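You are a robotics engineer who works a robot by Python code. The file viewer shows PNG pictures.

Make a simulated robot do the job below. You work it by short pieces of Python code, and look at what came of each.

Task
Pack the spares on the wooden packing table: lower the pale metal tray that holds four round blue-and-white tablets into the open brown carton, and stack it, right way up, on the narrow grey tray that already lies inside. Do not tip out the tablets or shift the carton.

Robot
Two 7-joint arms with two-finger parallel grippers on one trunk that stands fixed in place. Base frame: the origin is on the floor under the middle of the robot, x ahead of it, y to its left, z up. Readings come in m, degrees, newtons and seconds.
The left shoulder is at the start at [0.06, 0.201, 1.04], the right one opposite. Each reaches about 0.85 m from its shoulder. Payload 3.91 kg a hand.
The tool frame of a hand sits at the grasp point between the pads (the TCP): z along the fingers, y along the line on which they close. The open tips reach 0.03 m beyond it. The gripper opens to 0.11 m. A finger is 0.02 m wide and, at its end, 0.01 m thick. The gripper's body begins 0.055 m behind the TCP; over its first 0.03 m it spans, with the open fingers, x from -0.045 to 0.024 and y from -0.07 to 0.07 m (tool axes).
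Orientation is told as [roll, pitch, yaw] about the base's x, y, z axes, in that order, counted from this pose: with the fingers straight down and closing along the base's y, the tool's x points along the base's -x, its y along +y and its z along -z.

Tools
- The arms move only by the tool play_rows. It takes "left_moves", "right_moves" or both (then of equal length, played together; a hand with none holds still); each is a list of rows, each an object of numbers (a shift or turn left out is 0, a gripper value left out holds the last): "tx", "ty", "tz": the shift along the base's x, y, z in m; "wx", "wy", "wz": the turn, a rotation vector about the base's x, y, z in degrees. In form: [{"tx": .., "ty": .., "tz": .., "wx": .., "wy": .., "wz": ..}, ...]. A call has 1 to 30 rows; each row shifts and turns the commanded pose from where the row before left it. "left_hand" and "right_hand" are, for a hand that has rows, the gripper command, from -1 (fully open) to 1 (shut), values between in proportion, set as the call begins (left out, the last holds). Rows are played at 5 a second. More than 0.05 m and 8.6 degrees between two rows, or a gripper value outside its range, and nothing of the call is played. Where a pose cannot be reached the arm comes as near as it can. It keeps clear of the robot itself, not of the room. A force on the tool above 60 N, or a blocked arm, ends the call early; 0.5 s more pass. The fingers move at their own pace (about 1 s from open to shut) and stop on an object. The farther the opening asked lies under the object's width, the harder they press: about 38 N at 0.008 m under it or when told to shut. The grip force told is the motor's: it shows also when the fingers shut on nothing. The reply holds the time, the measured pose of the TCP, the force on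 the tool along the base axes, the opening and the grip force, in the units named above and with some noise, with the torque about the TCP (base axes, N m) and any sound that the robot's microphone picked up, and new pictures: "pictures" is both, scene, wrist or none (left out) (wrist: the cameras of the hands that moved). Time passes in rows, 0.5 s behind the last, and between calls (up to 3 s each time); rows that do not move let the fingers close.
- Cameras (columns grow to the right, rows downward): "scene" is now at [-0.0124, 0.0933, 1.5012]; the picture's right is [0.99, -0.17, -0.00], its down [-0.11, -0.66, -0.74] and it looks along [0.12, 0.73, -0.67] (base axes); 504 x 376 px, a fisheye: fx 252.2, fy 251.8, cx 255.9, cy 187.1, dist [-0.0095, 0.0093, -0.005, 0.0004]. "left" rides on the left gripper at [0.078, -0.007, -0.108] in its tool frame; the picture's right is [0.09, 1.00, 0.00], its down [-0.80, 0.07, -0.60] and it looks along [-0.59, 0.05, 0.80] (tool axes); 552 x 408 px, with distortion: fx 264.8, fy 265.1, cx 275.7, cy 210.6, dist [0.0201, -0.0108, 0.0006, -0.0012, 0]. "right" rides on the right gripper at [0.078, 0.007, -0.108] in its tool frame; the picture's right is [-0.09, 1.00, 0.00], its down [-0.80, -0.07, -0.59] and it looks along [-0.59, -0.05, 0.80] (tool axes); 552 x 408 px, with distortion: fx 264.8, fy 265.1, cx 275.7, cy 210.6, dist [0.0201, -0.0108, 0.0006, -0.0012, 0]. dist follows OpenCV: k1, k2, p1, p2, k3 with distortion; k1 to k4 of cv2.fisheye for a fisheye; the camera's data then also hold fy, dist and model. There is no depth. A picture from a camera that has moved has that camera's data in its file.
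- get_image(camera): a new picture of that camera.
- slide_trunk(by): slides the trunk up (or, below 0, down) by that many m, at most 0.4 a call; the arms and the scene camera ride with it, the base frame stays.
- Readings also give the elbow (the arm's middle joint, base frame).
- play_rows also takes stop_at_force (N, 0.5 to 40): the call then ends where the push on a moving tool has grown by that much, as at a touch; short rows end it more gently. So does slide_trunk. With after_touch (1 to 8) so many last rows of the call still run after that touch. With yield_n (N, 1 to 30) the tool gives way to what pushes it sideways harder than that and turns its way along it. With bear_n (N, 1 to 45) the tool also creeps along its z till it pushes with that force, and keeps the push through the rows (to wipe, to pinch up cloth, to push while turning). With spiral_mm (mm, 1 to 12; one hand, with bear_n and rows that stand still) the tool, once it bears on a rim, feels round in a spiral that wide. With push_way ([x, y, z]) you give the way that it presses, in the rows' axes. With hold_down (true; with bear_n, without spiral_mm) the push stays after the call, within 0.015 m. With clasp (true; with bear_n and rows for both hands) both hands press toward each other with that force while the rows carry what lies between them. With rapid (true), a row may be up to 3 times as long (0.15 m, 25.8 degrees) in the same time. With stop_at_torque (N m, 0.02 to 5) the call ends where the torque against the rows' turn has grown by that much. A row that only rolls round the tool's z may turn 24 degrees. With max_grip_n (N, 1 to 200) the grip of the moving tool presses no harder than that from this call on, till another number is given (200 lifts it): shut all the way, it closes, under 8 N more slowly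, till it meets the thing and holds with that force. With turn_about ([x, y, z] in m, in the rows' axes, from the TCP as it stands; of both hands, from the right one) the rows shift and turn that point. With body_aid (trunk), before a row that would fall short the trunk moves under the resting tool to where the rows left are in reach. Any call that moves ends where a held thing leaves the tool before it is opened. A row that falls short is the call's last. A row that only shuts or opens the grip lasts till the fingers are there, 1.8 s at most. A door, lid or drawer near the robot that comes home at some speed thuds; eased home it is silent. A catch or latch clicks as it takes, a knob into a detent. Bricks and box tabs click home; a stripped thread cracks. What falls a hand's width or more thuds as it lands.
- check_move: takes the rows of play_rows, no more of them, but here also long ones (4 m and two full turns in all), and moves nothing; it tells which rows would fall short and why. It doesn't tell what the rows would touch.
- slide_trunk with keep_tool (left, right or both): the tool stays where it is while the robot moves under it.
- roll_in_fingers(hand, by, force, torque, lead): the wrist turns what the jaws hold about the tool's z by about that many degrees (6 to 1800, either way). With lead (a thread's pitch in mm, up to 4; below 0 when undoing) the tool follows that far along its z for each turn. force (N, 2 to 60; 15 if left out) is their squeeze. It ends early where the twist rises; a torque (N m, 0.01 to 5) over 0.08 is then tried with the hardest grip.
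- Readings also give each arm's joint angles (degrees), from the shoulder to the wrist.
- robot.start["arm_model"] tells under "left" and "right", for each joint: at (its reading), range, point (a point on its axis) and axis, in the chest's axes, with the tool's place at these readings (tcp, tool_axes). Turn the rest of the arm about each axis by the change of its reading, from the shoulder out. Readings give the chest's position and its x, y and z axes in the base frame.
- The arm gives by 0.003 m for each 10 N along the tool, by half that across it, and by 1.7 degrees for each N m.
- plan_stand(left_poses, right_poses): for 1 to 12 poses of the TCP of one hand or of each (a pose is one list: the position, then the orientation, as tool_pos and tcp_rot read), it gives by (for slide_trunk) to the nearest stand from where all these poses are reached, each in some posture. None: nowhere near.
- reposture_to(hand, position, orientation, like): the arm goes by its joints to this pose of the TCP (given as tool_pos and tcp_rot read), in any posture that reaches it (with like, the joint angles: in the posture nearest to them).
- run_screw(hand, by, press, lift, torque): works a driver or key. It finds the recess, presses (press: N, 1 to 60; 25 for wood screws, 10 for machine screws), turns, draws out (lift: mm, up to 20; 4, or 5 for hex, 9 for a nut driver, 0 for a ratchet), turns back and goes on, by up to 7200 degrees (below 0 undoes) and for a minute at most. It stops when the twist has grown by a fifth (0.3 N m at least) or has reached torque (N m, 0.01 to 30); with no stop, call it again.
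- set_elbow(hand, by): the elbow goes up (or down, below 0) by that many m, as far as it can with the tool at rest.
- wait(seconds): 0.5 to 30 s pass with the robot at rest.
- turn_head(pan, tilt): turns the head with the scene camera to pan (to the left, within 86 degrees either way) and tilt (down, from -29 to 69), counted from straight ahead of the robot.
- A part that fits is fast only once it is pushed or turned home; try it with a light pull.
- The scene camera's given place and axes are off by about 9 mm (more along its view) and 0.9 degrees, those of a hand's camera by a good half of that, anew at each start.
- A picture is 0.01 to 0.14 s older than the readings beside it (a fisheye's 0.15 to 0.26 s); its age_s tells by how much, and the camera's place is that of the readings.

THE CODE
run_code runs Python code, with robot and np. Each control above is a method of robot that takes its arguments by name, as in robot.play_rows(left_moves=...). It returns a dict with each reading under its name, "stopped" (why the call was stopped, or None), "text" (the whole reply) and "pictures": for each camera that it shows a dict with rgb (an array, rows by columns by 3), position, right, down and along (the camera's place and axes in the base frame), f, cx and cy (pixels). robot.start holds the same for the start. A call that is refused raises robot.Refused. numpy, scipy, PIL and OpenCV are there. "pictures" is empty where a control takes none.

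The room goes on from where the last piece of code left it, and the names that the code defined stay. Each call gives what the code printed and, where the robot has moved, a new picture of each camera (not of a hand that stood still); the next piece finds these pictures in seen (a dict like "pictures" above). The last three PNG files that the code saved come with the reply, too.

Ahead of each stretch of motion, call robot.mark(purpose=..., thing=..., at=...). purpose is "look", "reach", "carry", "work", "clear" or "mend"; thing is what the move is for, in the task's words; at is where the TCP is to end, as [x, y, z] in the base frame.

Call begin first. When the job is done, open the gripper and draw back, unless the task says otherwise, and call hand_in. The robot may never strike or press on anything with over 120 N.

Request:
begin()

```text
The code runs in /workdir/runs/start0.
clock: 0.0
left_tool_pos: [0.3893, 0.412, 1.1396]
left_tcp_rot: [-0.1, 0.1, 0.0]
left_wrist_force: [-0.2, 0.4, -0.4]
left_torque: [0.02, 0.01, 0.02]
left_finger_gap: 0.11
left_finger_force: 0.1
left_joint angles: [12.9, 5.1, -3.2, 80.9, -19.0, 88.4, -16.5]
left_elbow: [0.0897, 0.3252, 1.3549]
right_tool_pos: [0.3718, 0.0575, 1.1584]
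right_tcp_rot: [0.0, 0.0, 0.1]
right_wrist_force: [0.2, 0.3, -1.2]
right_torque: [-0.02, 0.01, -0.01]
right_finger_gap: 0.1103
right_finger_force: 0.0
right_joint angles: [-58.5, 30.5, -15.6, 74.6, -6.4, 89.9, 44.7]
right_elbow: [0.1518, -0.1633, 1.365]
trunk travel left (down, up): [-0.484, 0.106]
chest position: [0.0024, 0.0016, 1.0407]
chest axes: [[1.0, 0.0004, -0.0013], [-0.0004, 1.0, -0.0011], [0.0013, 0.0011, 1.0]]
head pan, tilt: [80.3, 42.1]
at 0 s; pictures: scene, right, left
```

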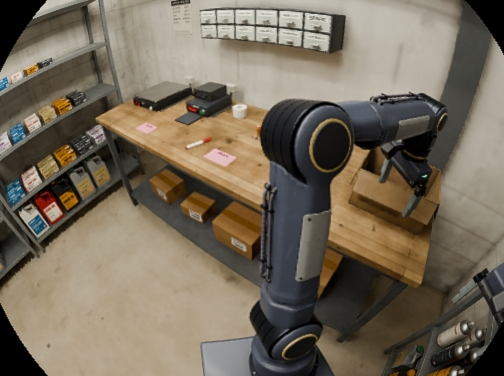

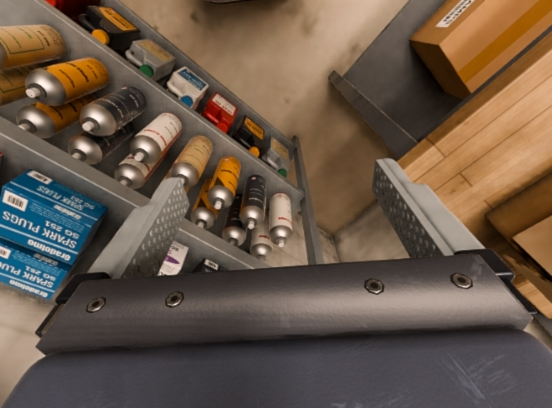

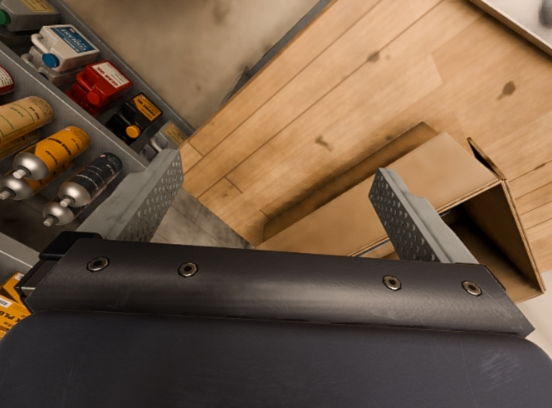

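```python
from PIL import Image
import cv2, json
S=robot.start
print(S.keys())
for k,p in S['pictures'].items():
    print(k,{a:b for a,b in p.items() if a!='rgb'})
def save(p,name,s=2,box=None):
    im=Image.fromarray(p['rgb'])
    if box: im=im.crop(box)
    im=im.resize((im.width*s,im.height*s),Image.LANCZOS); im.save(name)
save(S['pictures']['scene'],'scene.png',3)
save(S['pictures']['left'],'left.png',2)
print(S['arm_model'])
```

```text
dict_keys(['stopped', 'text', 'clock', 'left_tool_pos', 'left_tcp_rot', 'left_wrist_force', 'left_torque', 'left_finger_gap', 'left_finger_force', 'left_joint angles', 'left_elbow', 'right_tool_pos', 'right_tcp_rot', 'right_wrist_force', 'right_torque', 'right_finger_gap', 'right_finger_force', 'right_joint angles', 'right_elbow', 'trunk travel left (down, up)', 'chest position', 'chest axes', 'head pan, tilt', 'pictures', 'arm_model'])
scene {'position': array([-0.0124,  0.0933,  1.5012]), 'right': array([ 0.9858, -0.1678, -0.0011]), 'down': array([-0.1135, -0.6621, -0.7408]), 'along': array([ 0.1235,  0.7304, -0.6717]), 'f': 252.2, 'cx': 255.9, 'cy': 187.1, 'fy': 251.8, 'dist': array([-0.0095,  0.0093, -0.005 ,  0.0004]), 'model': 'fisheye', 'age_s': 0.219}
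right {'position': array([0.2957, 0.0652, 1.2661]), 'right': array([ 8.770e-02,  9.961e-01, -4.000e-04]), 'down': array([ 0.8016, -0.0704,  0.5938]), 'along': array([ 0.5915, -0.0524, -0.8047]), 'f': 264.8, 'cx': 275.7, 'cy': 210.6, 'fy': 265.1, 'dist': array([ 0.0201, -0.0108,  0.0006, -0.0012,  0.    ]), 'model': 'radial', 'age_s': 0.033}
left {'position': array([0.3117, 0.4065, 1.2469]), 'right': array([-0.0891,  0.9961, -0.0022]), 'down': array([0.8008, 0.0729, 0.5945]), 'along': array([ 0.5923,  0.0512, -0.8041]), 'f': 264.8, 'cx': 275.7, 'cy': 210.6, 'fy': 265.1, 'dist': array([ 0.0201, -0.0108,  0.0006, -0.0012,  0.    ]), 'model': 'radial', 'age_s': 0.03}
{'left': {'at': [12.9, 5.05, -3.22, 80.86, -18.96, 88.39, -16.49], 'range': [[-129.0, 129.0], [-84.0, 118.0], [-147.0, 147.0], [2.0, 152.0], [-164.0, 164.0], [-115.0, 115.0], [-172.0, 172.0]], 'point': [[0.0588, 0.1453, -0.1507], [0.0586, 0.2003, 0.0005], [0.0672, 0.2367, 0.0948], [0.0872, 0.3216, 0.3147], [0.1829, 0.35, 0.3121], [0.3863, 0.4103, 0.3065], [0.3864, 0.4104, 0.2365]], 'axis': [[-0.0012, 0.3419, 0.9398], [-0.2229, 0.916, -0.3336], [-0.0846, -0.359, -0.9295], [-0.277, 0.9045, -0.3242], [-0.9584, -0.2841, 0.0262], [-0.2842, 0.9588, 0.0006], [-0.0017, -0.0011, 1.0]], 'slides': [False, False, False, False, False, False, False], 'tcp': [0.3866, 0.4105, 0.1015], 'tool_axes': [[-1.0, -0.0004, -0.0017], [-0.0004, 1.0, 0.0011], [0.0017, 0.0011, -1.0]]}, 'right': {'at': [-58.5, 30.52, -15.61, 74.59, -6.43, 89.9, 44.73], 'range': [[-129.0, 129.0], [-84.0, 118.0], [-147.0, 147.0], [2.0, 152.0], [-164.0, 164.0], [-115.0, 115.0], [-172.0, 172.0]], 'point': [[0.0588, -0.1472, -0.151], [0.0586, -0.2025, 0.0001], [0.0854, -0.1913, 0.0972], [0.1479, -0.1652, 0.3239], [0.2188, -0.0949, 0.324], [0.3693, 0.0546, 0.3241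], [0.3695, 0.0547, 0.2541]], 'axis': [[0.0012, 0.3439, -0.939], [-0.8529, 0.4907, 0.1786], [0.2641, 0.1104, 0.9582], [-0.7002, 0.7052, 0.1118], [0.7097, 0.7045, 0.0005], [-0.7045, 0.7097, -0.0003], [0.0018, 0.0014, -1.0]], 'slides': [False, False, False, False, False, False, False], 'tcp': [0.3697, 0.0549, 0.1191], 'tool_axes': [[-1.0, -0.001, -0.0018], [-0.001, 1.0, 0.0014], [0.0018, 0.0014, -1.0]]}}
at 0 s; pictures: scene.png, left.png
```

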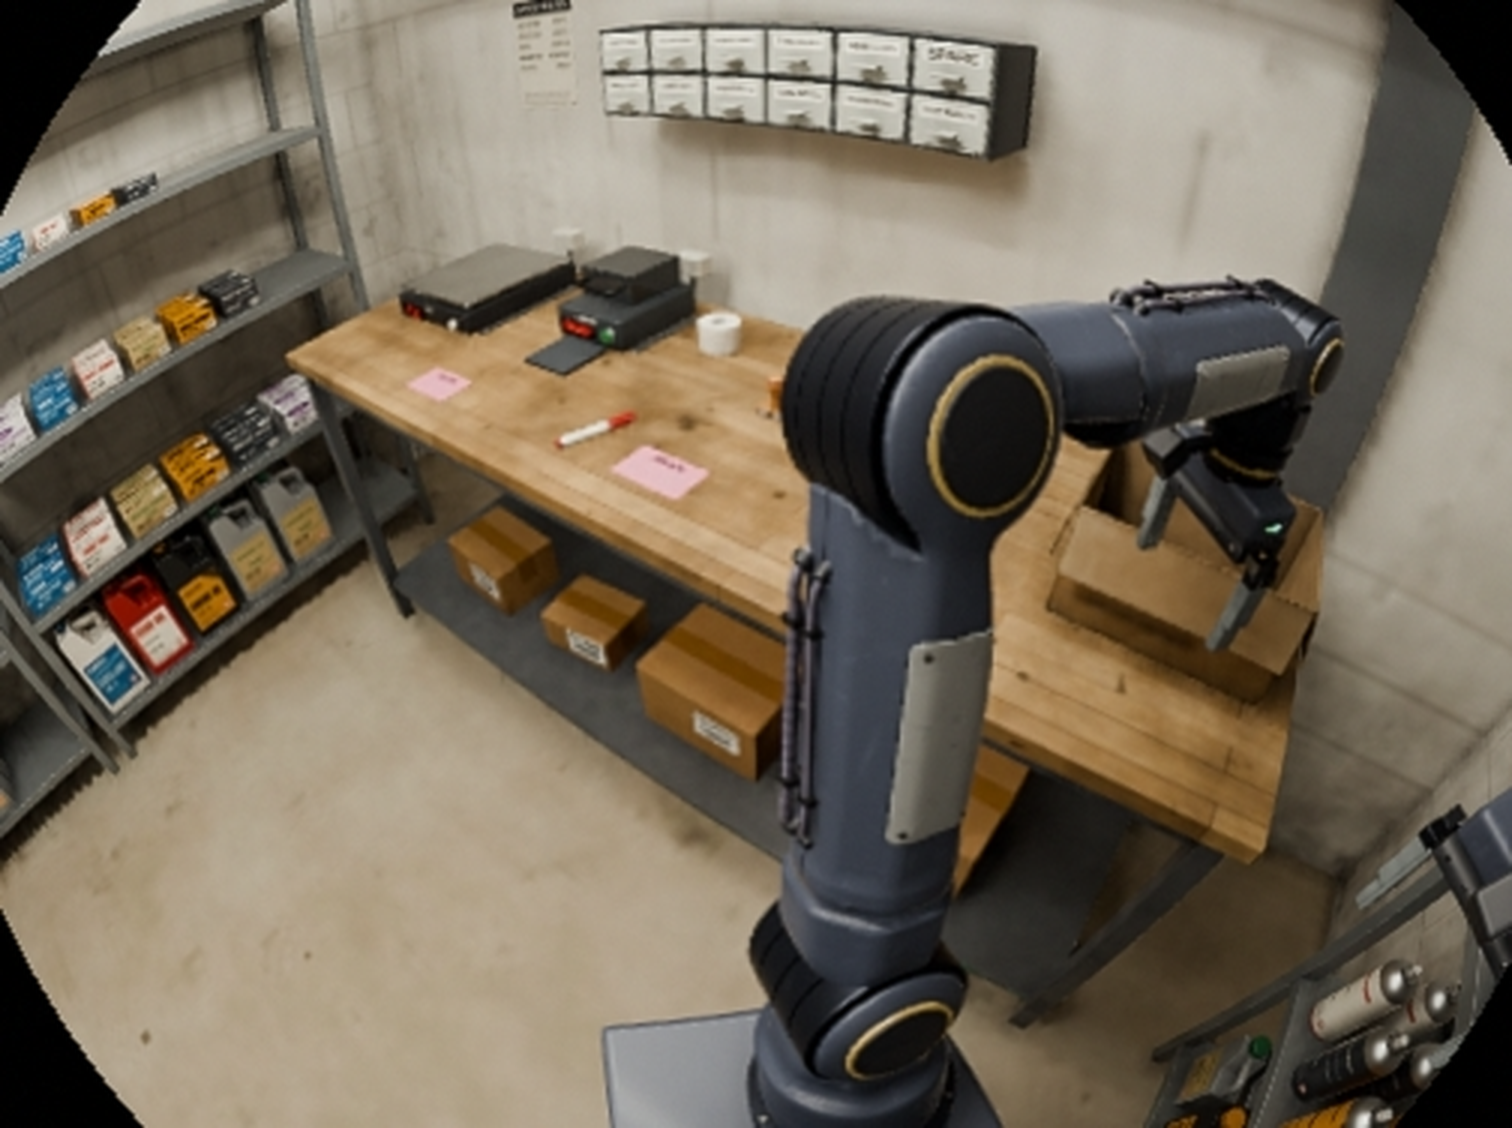

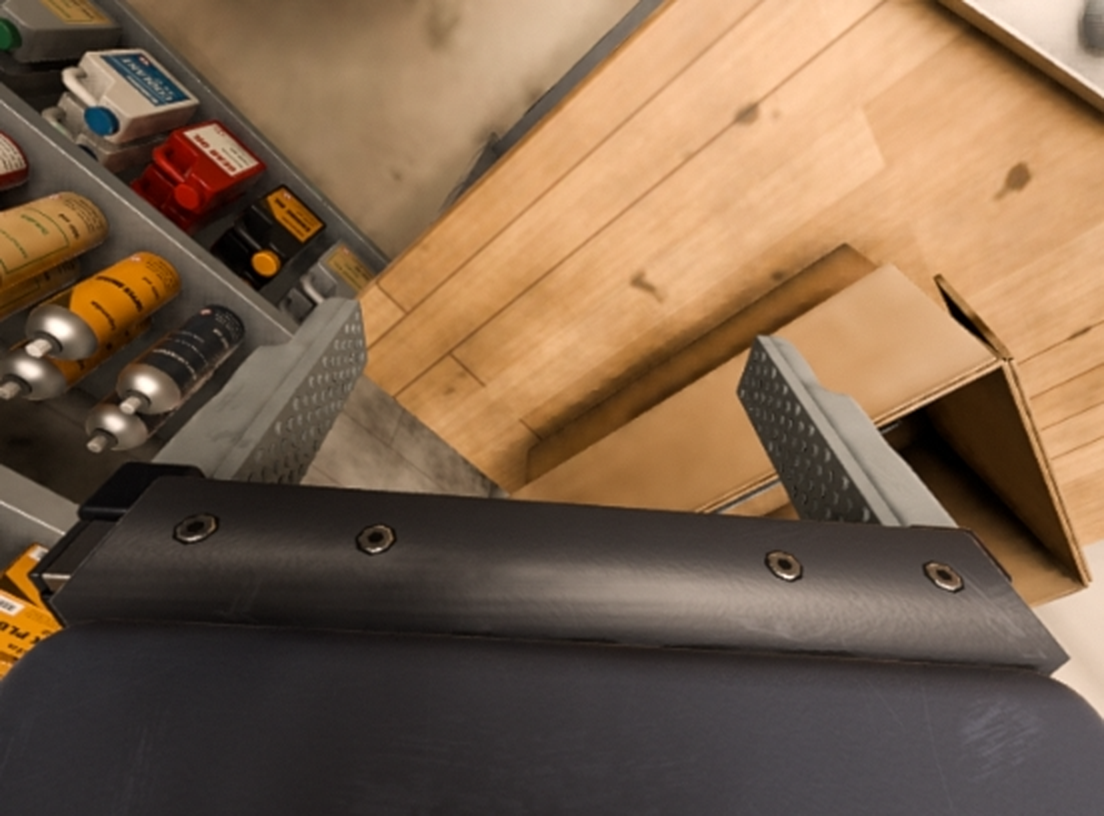

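```python
def Kmat(p): return np.array([[p['f'],0,p['cx']],[0,p['fy'],p['cy']],[0,0,1.]])
def Rm(p): return np.array([p['right'],p['down'],p['along']]).T
def ray(p,u,v):
    pt=np.array([[[u,v]]],float)
    if p['model']=='fisheye': n=cv2.fisheye.undistortPoints(pt,Kmat(p),np.array(p['dist'],float))[0,0]
    else: n=cv2.undistortPoints(pt,Kmat(p),np.array(p['dist'],float))[0,0]
    d=Rm(p)@np.array([n[0],n[1],1.]); return np.array(p['position']),d/np.linalg.norm(d)
def onz(p,u,v,z):
    o,d=ray(p,u,v); return o+d*(z-o[2])/d[2]
def proj(p,X):
    X=np.atleast_2d(np.array(X,float)); c=(X-p['position'])@Rm(p)
    if p['model']=='fisheye': return cv2.fisheye.projectPoints(c[None],np.zeros(3),np.zeros(3),Kmat(p),np.array(p['dist'],float))[0][0]
    return cv2.projectPoints(c,np.zeros(3),np.zeros(3),Kmat(p),np.array(p['dist'],float))[0][:,0]
def tri(*obs):
    A=np.zeros((3,3));b=np.zeros(3);R=[]
    for p,u,v in obs:
        o,d=ray(p,u,v);M=np.eye(3)-np.outer(d,d);A+=M;b+=M@o;R.append((o,M))
    X=np.linalg.solve(A,b); return X.round(4),[round(float(np.linalg.norm(M@(X-o))),4) for o,M in R]
np.set_printoptions(precision=4,suppress=True)
s0=S['pictures']['scene'];l0=S['pictures']['left'];r0=S['pictures']['right']
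def z(u,v,s): return ((u+.5)/s-.5,(v+.5)/s-.5)
print(tri((s0,*z(1122,684,3)),(l0,*z(645,285,2))))
print(tri((s0,*z(1022,676,3)),(l0,*z(747,113,2))))
print('carton top corner',tri((s0,*z(1083,507,3)),(l0,*z(1005,360,2))))
print('flap corner',tri((s0,*z(1059,571,3)),(l0,*z(890,265,2))))
print('bottom corner',tri((s0,*z(1049,608,3)),(l0,*z(845,243,2))))
save(s0,'a.png',6,(320,110,470,300))
save(l0,'b.png',5,(400,0,552,150))
```

```text
(array([0.4401, 0.4825, 0.9067]), [0.0038, 0.0038])
(array([0.3382, 0.5259, 0.893 ]), [0.0049, 0.0049])
carton top corner (array([0.4104, 0.617 , 1.0434]), [0.0025, 0.0025])
flap corner (array([0.3948, 0.5988, 0.9696]), [0.0046, 0.0046])
bottom corner (array([0.4034, 0.6058, 0.9051]), [0.0036, 0.0036])
at 0 s; pictures: a.png, b.png
```

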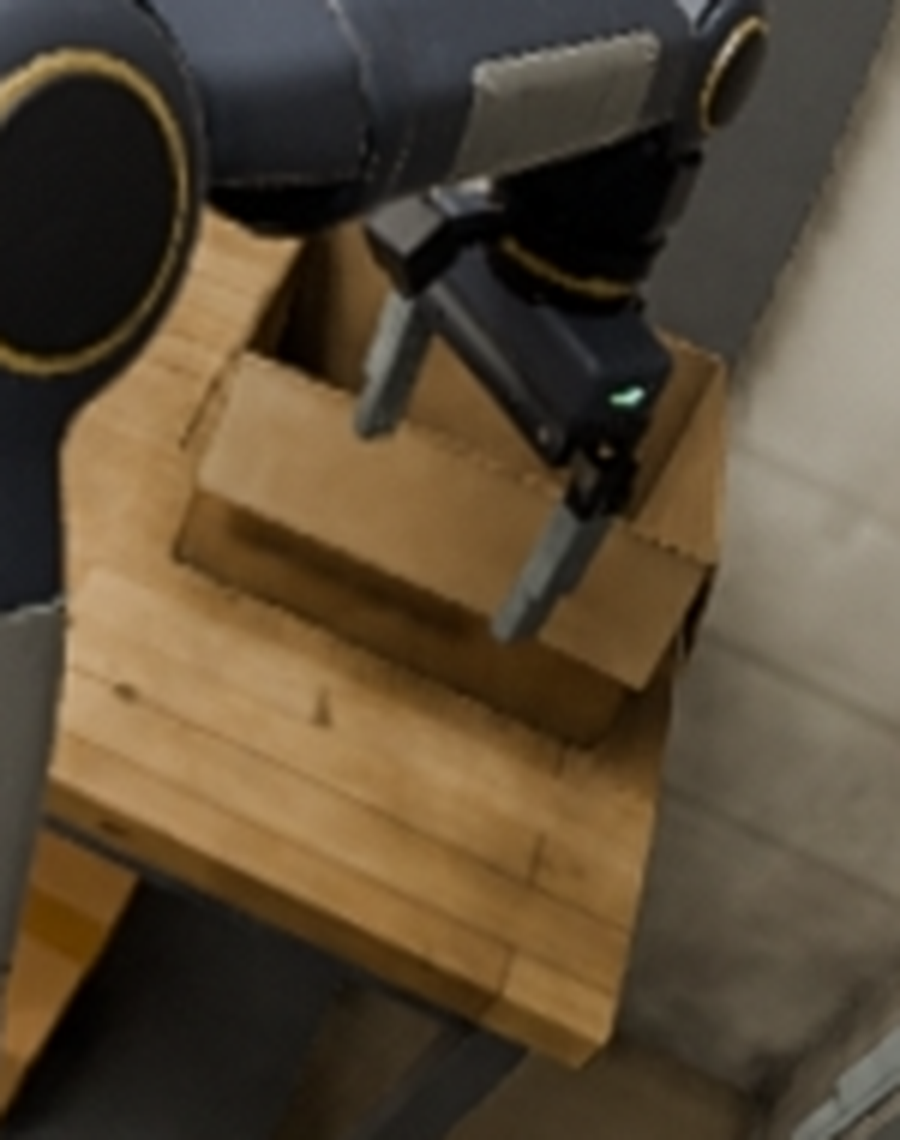

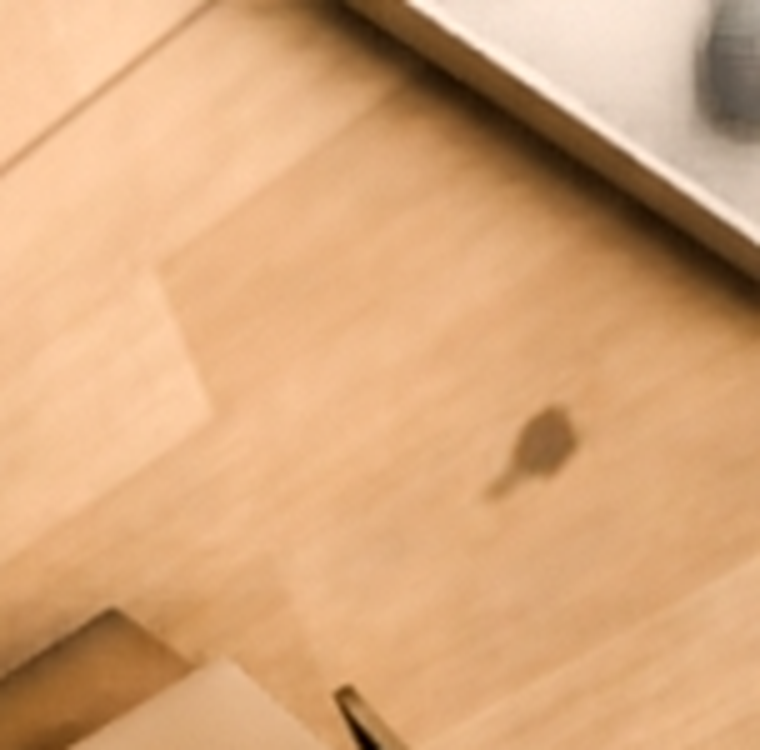

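```python
def c(u,v,s,x0,y0): return (x0+(u+.5)/s-.5,y0+(v+.5)/s-.5)
for n,(u,v) in dict(NL=(248,352),NR=(716,563),FR=(722,360),FL=(305,235)).items():
    print(n,onz(s0,*c(u,v,6,320,110),1.04))
for n,(u,v) in dict(bNL=(176,556),bNR=(590,742),tc=(610,1030),te=(50,778)).items():
    print(n,onz(s0,*c(u,v,6,320,110),0.9))
print('L', onz(l0,*z(1005,360,2),1.04), onz(l0,*z(1088,585,2),1.04))
for u,v in [(410,0),(759,245)]:
    print('tray rim',onz(l0,*c(u,v,5,400,0),0.925))
for u,v in [(345,0),(759,285)]:
    print('tray base',onz(l0,*c(u,v,5,400,0),0.9))
for n,(u,v) in dict(pink=(660,472),tape=(718,345),orange=(770,410),pen=(595,430),far=(293,355),back=(790,325)).items():
    print(n,onz(s0,*z(u,v,3),0.9))
print(proj(s0,[[0.25,0.7,0.92],[0.2,0.75,0.92]])*3)
```

```text
NL [0.4165 0.6265 1.04  ]
NR [0.6145 0.4259 1.04  ]
FR [0.7606 0.575  1.04  ]
FL [0.515  0.7286 1.04  ]
bNL [0.4043 0.6147 0.9   ]
bNR [0.6005 0.4241 0.9   ]
tc [0.5064 0.2599 0.9   ]
te [0.2715 0.4812 0.9   ]
L [0.4119 0.617  1.04  ] [0.559  0.7628 1.04  ]
tray rim [0.2837 0.5994 0.925 ]
tray rim [0.3148 0.6935 0.925 ]
tray base [0.2828 0.6011 0.9   ]
tray base [0.3224 0.7211 0.9   ]
pink [-0.0187  0.9559  0.9   ]
tape [0.1061 1.3416 0.9   ]
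orange [0.1591 1.0935 0.9   ]
pen [-0.1119  1.0875  0.9   ]
far [-0.8311  1.6052  0.9   ]
back [0.2516 1.4065 0.9   ]
[[903.793  560.5016]
 [851.5874 537.5103]]
at 0 s; pictures: none, as the robot has not moved
```

```python
from scipy.spatial.transform import Rotation as Ro
R0=np.diag([-1.,1,-1])
def toolR(rpy): return Ro.from_euler('xyz',rpy,degrees=True).as_matrix()@R0
Rt0=toolR(S['left_tcp_rot'])
camT=Rt0.T@(l0['position']-np.array(S['left_tool_pos'])); camR=Rt0.T@Rm(l0)
def vcam(pos,rpy):
    R=toolR(rpy); q={k:v for k,v in l0.items() if k!='rgb'}
    q['position']=np.array(pos)+R@camT; C=R@camR
    q['right'],q['down'],q['along']=C.T; return q
def rows_to(p0,r0_,p1,r1,n,ease=True):
    dp=np.array(p1,float)-np.array(p0,float)
    w=np.degrees(Ro.from_matrix(toolR(r1)@toolR(r0_).T).as_rotvec())
    t=np.linspace(0,1,n+1); s=(0.35*t+0.65*(3*t**2-2*t**3)) if ease else t
    return [dict(zip(['tx','ty','tz','wx','wy','wz'],map(float,np.r_[dp*d,w*d]))) for d in np.diff(s)]
pts=[[0.28,0.58,0.92],[0.34,0.78,0.92],[0.16,0.62,0.92],[0.22,0.82,0.92],[0.585,0.595,0.92],[0.50,0.68,0.92],[0.67,0.51,0.92]]
for pos,yaw in [((0.31,0.55,1.22),55),((0.35,0.58,1.24),60),((0.34,0.59,1.24),70),((0.36,0.60,1.24),72)]:
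    print(pos,yaw,proj(vcam(pos,(0,0,yaw)),pts).round().tolist())
    print(robot.check_move(left_moves=rows_to(S['left_tool_pos'],(0,0,0),pos,(0,0,yaw),12))['text'])
```

```text
(0.31, 0.55, 1.22) 55 [[304.0, 91.0], [322.0, 206.0], [395.0, 71.0], [391.0, 195.0], [155.0, 189.0], [222.0, 203.0], [82.0, 173.0]]
every row is in reach
(0.35, 0.58, 1.24) 60 [[320.0, 56.0], [325.0, 184.0], [414.0, 44.0], [395.0, 177.0], [154.0, 151.0], [223.0, 173.0], [77.0, 127.0]]
every row is in reach
(0.34, 0.59, 1.24) 70 [[314.0, 60.0], [301.0, 187.0], [402.0, 66.0], [367.0, 190.0], [129.0, 125.0], [200.0, 160.0], [44.0, 84.0]]
every row is in reach
(0.36, 0.6, 1.24) 72 [[328.0, 50.0], [307.0, 181.0], [417.0, 60.0], [374.0, 187.0], [134.0, 111.0], [206.0, 150.0], [47.0, 64.0]]
left hand would fall short: row 12 (row 12: joint 6 at its end (1 is at the shoulder); short by 0.01 m and 3.0 degrees; the last pose is in reach with the trunk moved by 0.1 m; with body_aid the robot looks for a place from which the rows are in reach)
at 0 s; pictures: scene
```

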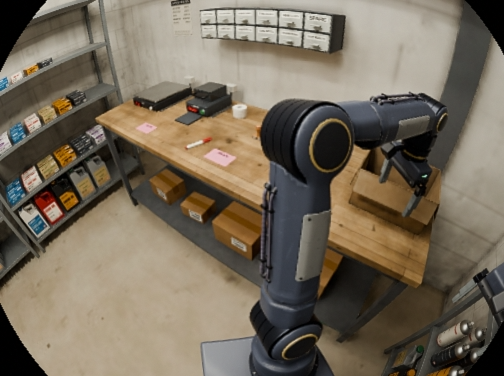

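```python
tgt=[0.34,0.58,1.21]
robot.mark(purpose="reach",thing="pale metal tray with four tablets",at=tgt)
r=robot.play_rows(left_moves=rows_to(S['left_tool_pos'],(0,0,0),tgt,(0,0,68),12),pictures='both')
print(r['text'])
l1=robot.get_image(camera='left')['pictures']['left']; s1=robot.get_image(camera='scene')['pictures']['scene']
save(l1,'left.png',3); save(s1,'scene.png',3)
```

```text
clock: 3.5
left_tool_pos: [0.3393, 0.5798, 1.2084]
left_tcp_rot: [0.1, 0.3, 68.0]
left_wrist_force: [0.6, -0.4, -0.7]
left_torque: [0.0, -0.03, -0.01]
left_finger_gap: 0.11
left_finger_force: 0.0
left_joint angles: [28.0, 15.5, -18.2, 45.2, -9.5, 105.6, 19.2]
left_elbow: [0.14, 0.353, 1.3322]
right_tool_pos: [0.3717, 0.0572, 1.1582]
right_tcp_rot: [-0.1, 0.1, 0.1]
right_wrist_force: [-0.4, 0.5, 0.1]
right_torque: [0.01, 0.0, 0.01]
right_finger_gap: 0.1103
right_finger_force: 0.1
right_joint angles: [-58.5, 30.5, -15.6, 74.7, -6.4, 89.9, 44.7]
right_elbow: [0.1518, -0.1633, 1.365]
left joints allow a turn about the tool's z of: [190.0, -160.0]
trunk travel left (down, up): [-0.484, 0.106]
chest position: [0.0024, 0.0019, 1.0407]
chest axes: [[1.0, 0.0, -0.0013], [0.0, 1.0, -0.0014], [0.0013, 0.0014, 1.0]]
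head pan, tilt: [80.3, 42.1]
at 4 s; pictures: scene, left, left.png, scene.png
```

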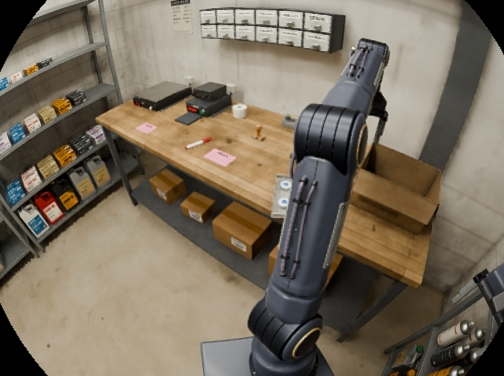

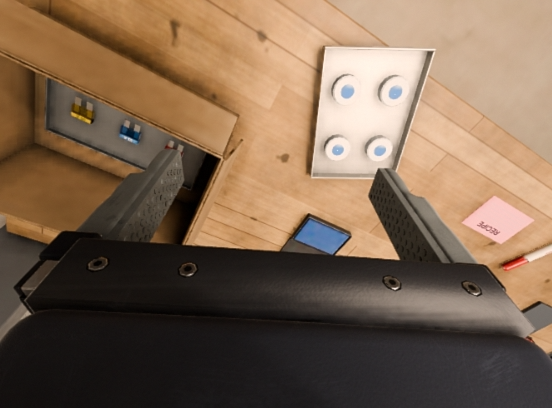

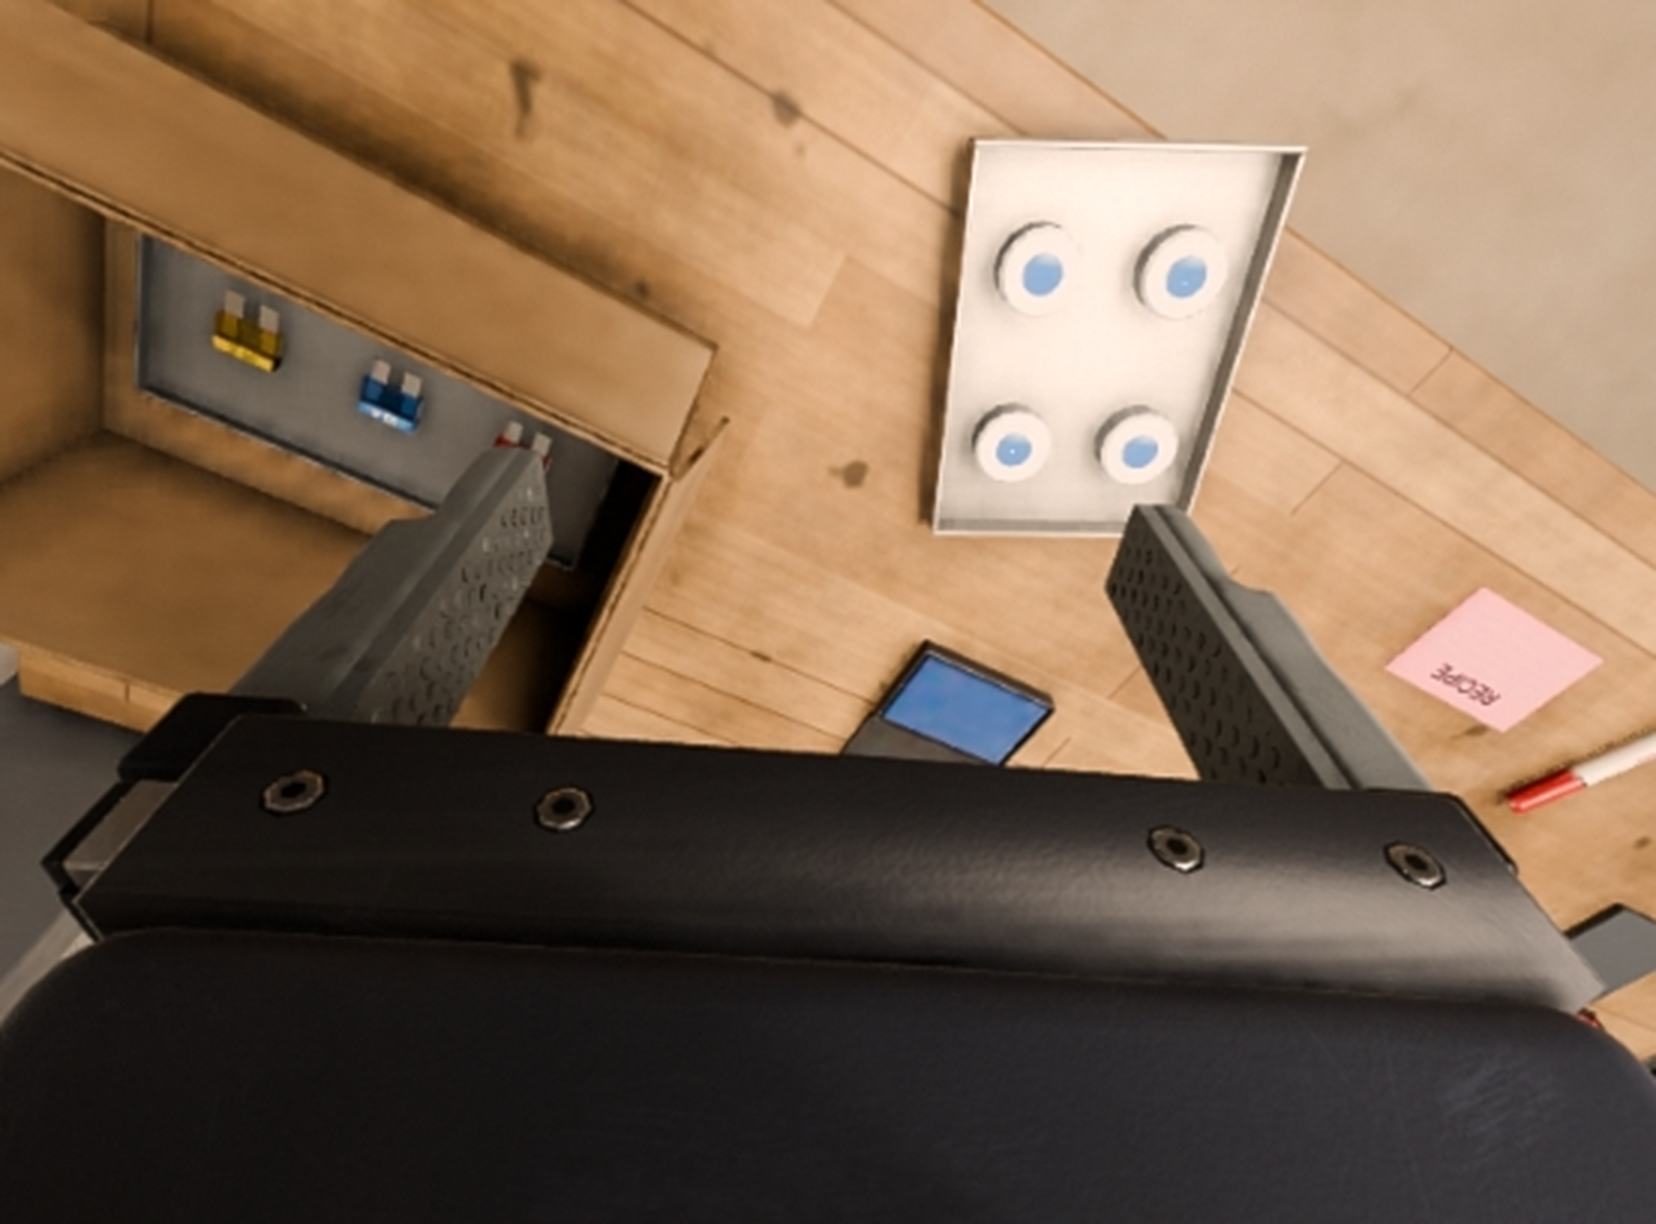

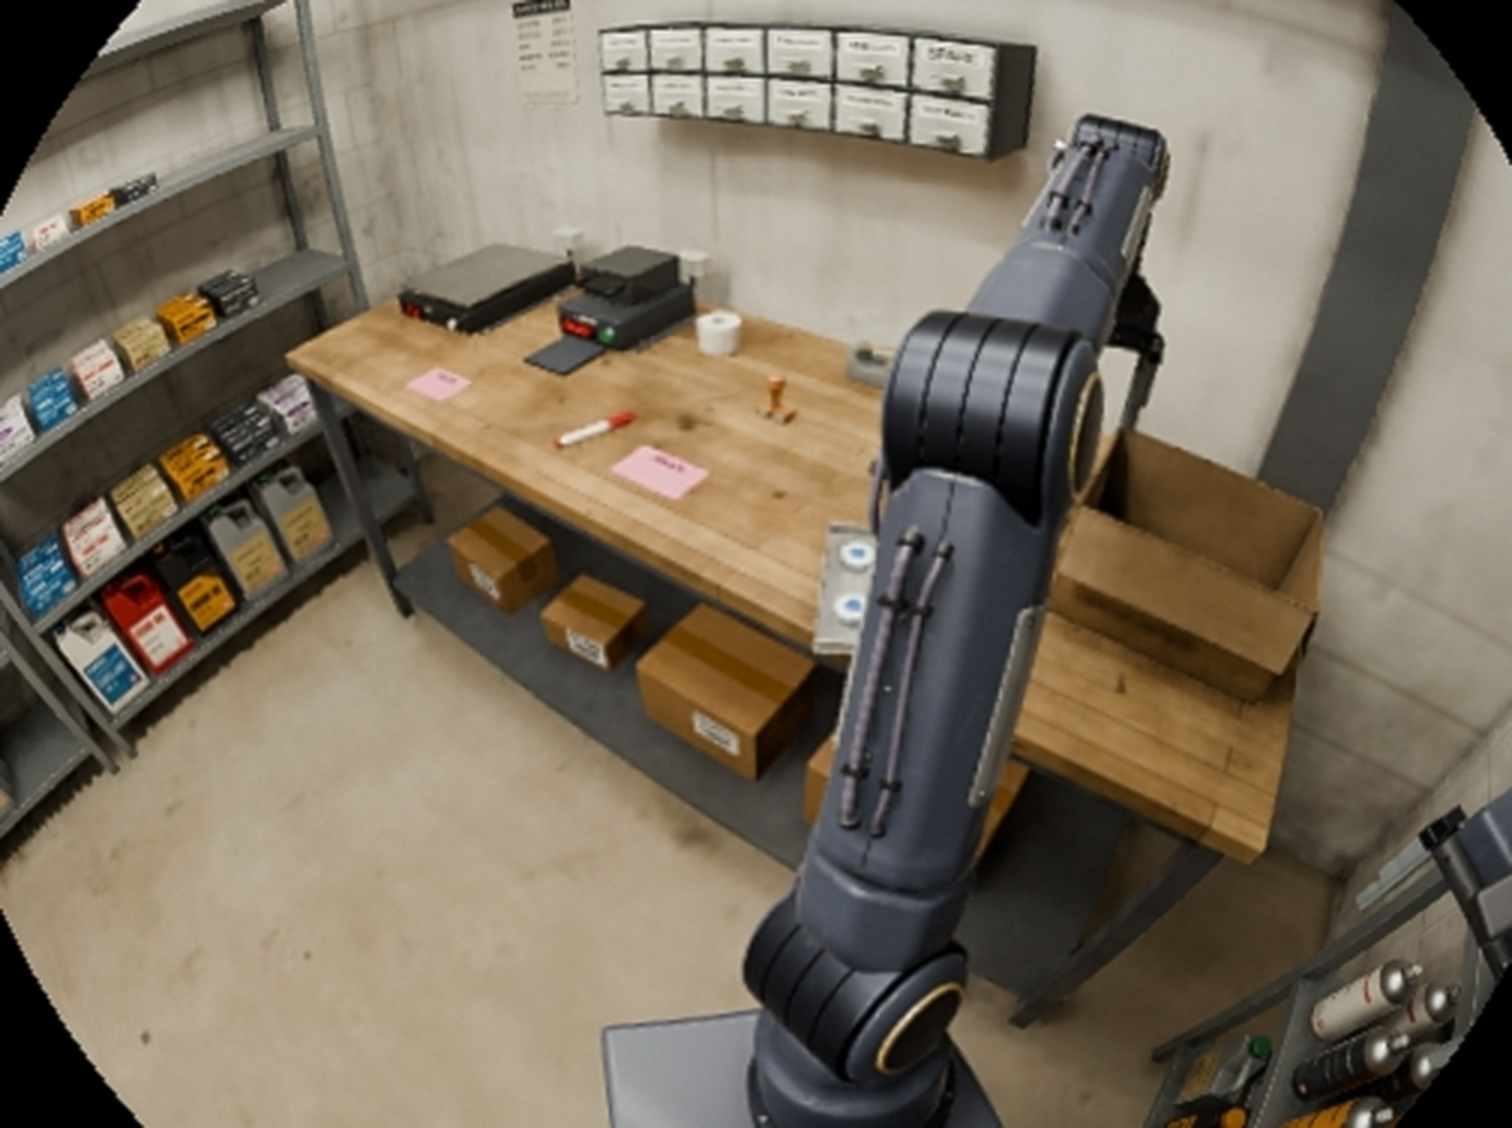

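```python
def grid(p,name,box,s=8,gain=1.0,gamma=1.0,pts=None,step=10):
    a=p['rgb'][box[1]:box[3],box[0]:box[2]].astype(float)/255
    a=(np.clip(a*gain,0,1)**gamma*255).astype(np.uint8)
    a=cv2.resize(a,None,fx=s,fy=s,interpolation=cv2.INTER_CUBIC).copy()
    for x in range(-(-box[0]//step)*step,box[2],step):
        X=int((x-box[0]+.5)*s); cv2.line(a,(X,0),(X,8),(0,255,0),1); cv2.putText(a,str(x),(X-12,20),0,0.4,(0,255,0),1)
    for y in range(-(-box[1]//step)*step,box[3],step):
        Y=int((y-box[1]+.5)*s); cv2.line(a,(0,Y),(8,Y),(0,255,0),1); cv2.putText(a,str(y),(10,Y+4),0,0.4,(0,255,0),1)
    if pts is not None:
        for u,v in pts:
            cv2.circle(a,(int((u-box[0]+.5)*s),int((v-box[1]+.5)*s)),2,(255,0,0),-1)
    Image.fromarray(a).save(name)
grid(l1,'a.png',(295,35,450,190),8)
grid(l1,'b.png',(20,55,250,255),6,gamma=0.6)
grid(l0,'c.png',(335,150,552,310),6,gamma=0.55)
print('knot1',tri((l1,*z(785,108,3)),(l0,*z(747,113,2))))
print('knot2',tri((l1,*z(853,473,3)),(l0,*z(1018,177,2))))
print('knot3',tri((l1,*z(641,289,3)),(l0,*z(778,276,2))))
print('carton',tri((l1,*z(668,476,3)),(l0,*z(1005,360,2))))
for zz in (0.92,0.93):
    P=np.array([onz(l1,*z(u,v,3),zz) for u,v in [(974,140),(1307,148),(1187,535),(934,533)]]);print(P,np.linalg.norm(P-np.roll(P,1,0),axis=1))
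```

```text
knot1 (array([0.34  , 0.5204, 0.8974]), [0.0008, 0.0008])
knot2 (array([0.3587, 0.6953, 0.8967]), [0.0006, 0.0006])
knot3 (array([0.4312, 0.5698, 0.9   ]), [0.0005, 0.0005])
carton (array([0.4078, 0.6084, 1.0484]), [0.0, 0.0])
[[0.265  0.5537 0.92  ]
 [0.1299 0.5982 0.92  ]
 [0.1854 0.7767 0.92  ]
 [0.322  0.7335 0.92  ]] [0.1886 0.1423 0.1869 0.1433]
[[0.2663 0.5525 0.93  ]
 [0.1346 0.5959 0.93  ]
 [0.1887 0.7699 0.93  ]
 [0.3219 0.7277 0.93  ]] [0.1838 0.1387 0.1822 0.1397]
at 4 s; pictures: a.png, b.png, c.png
```

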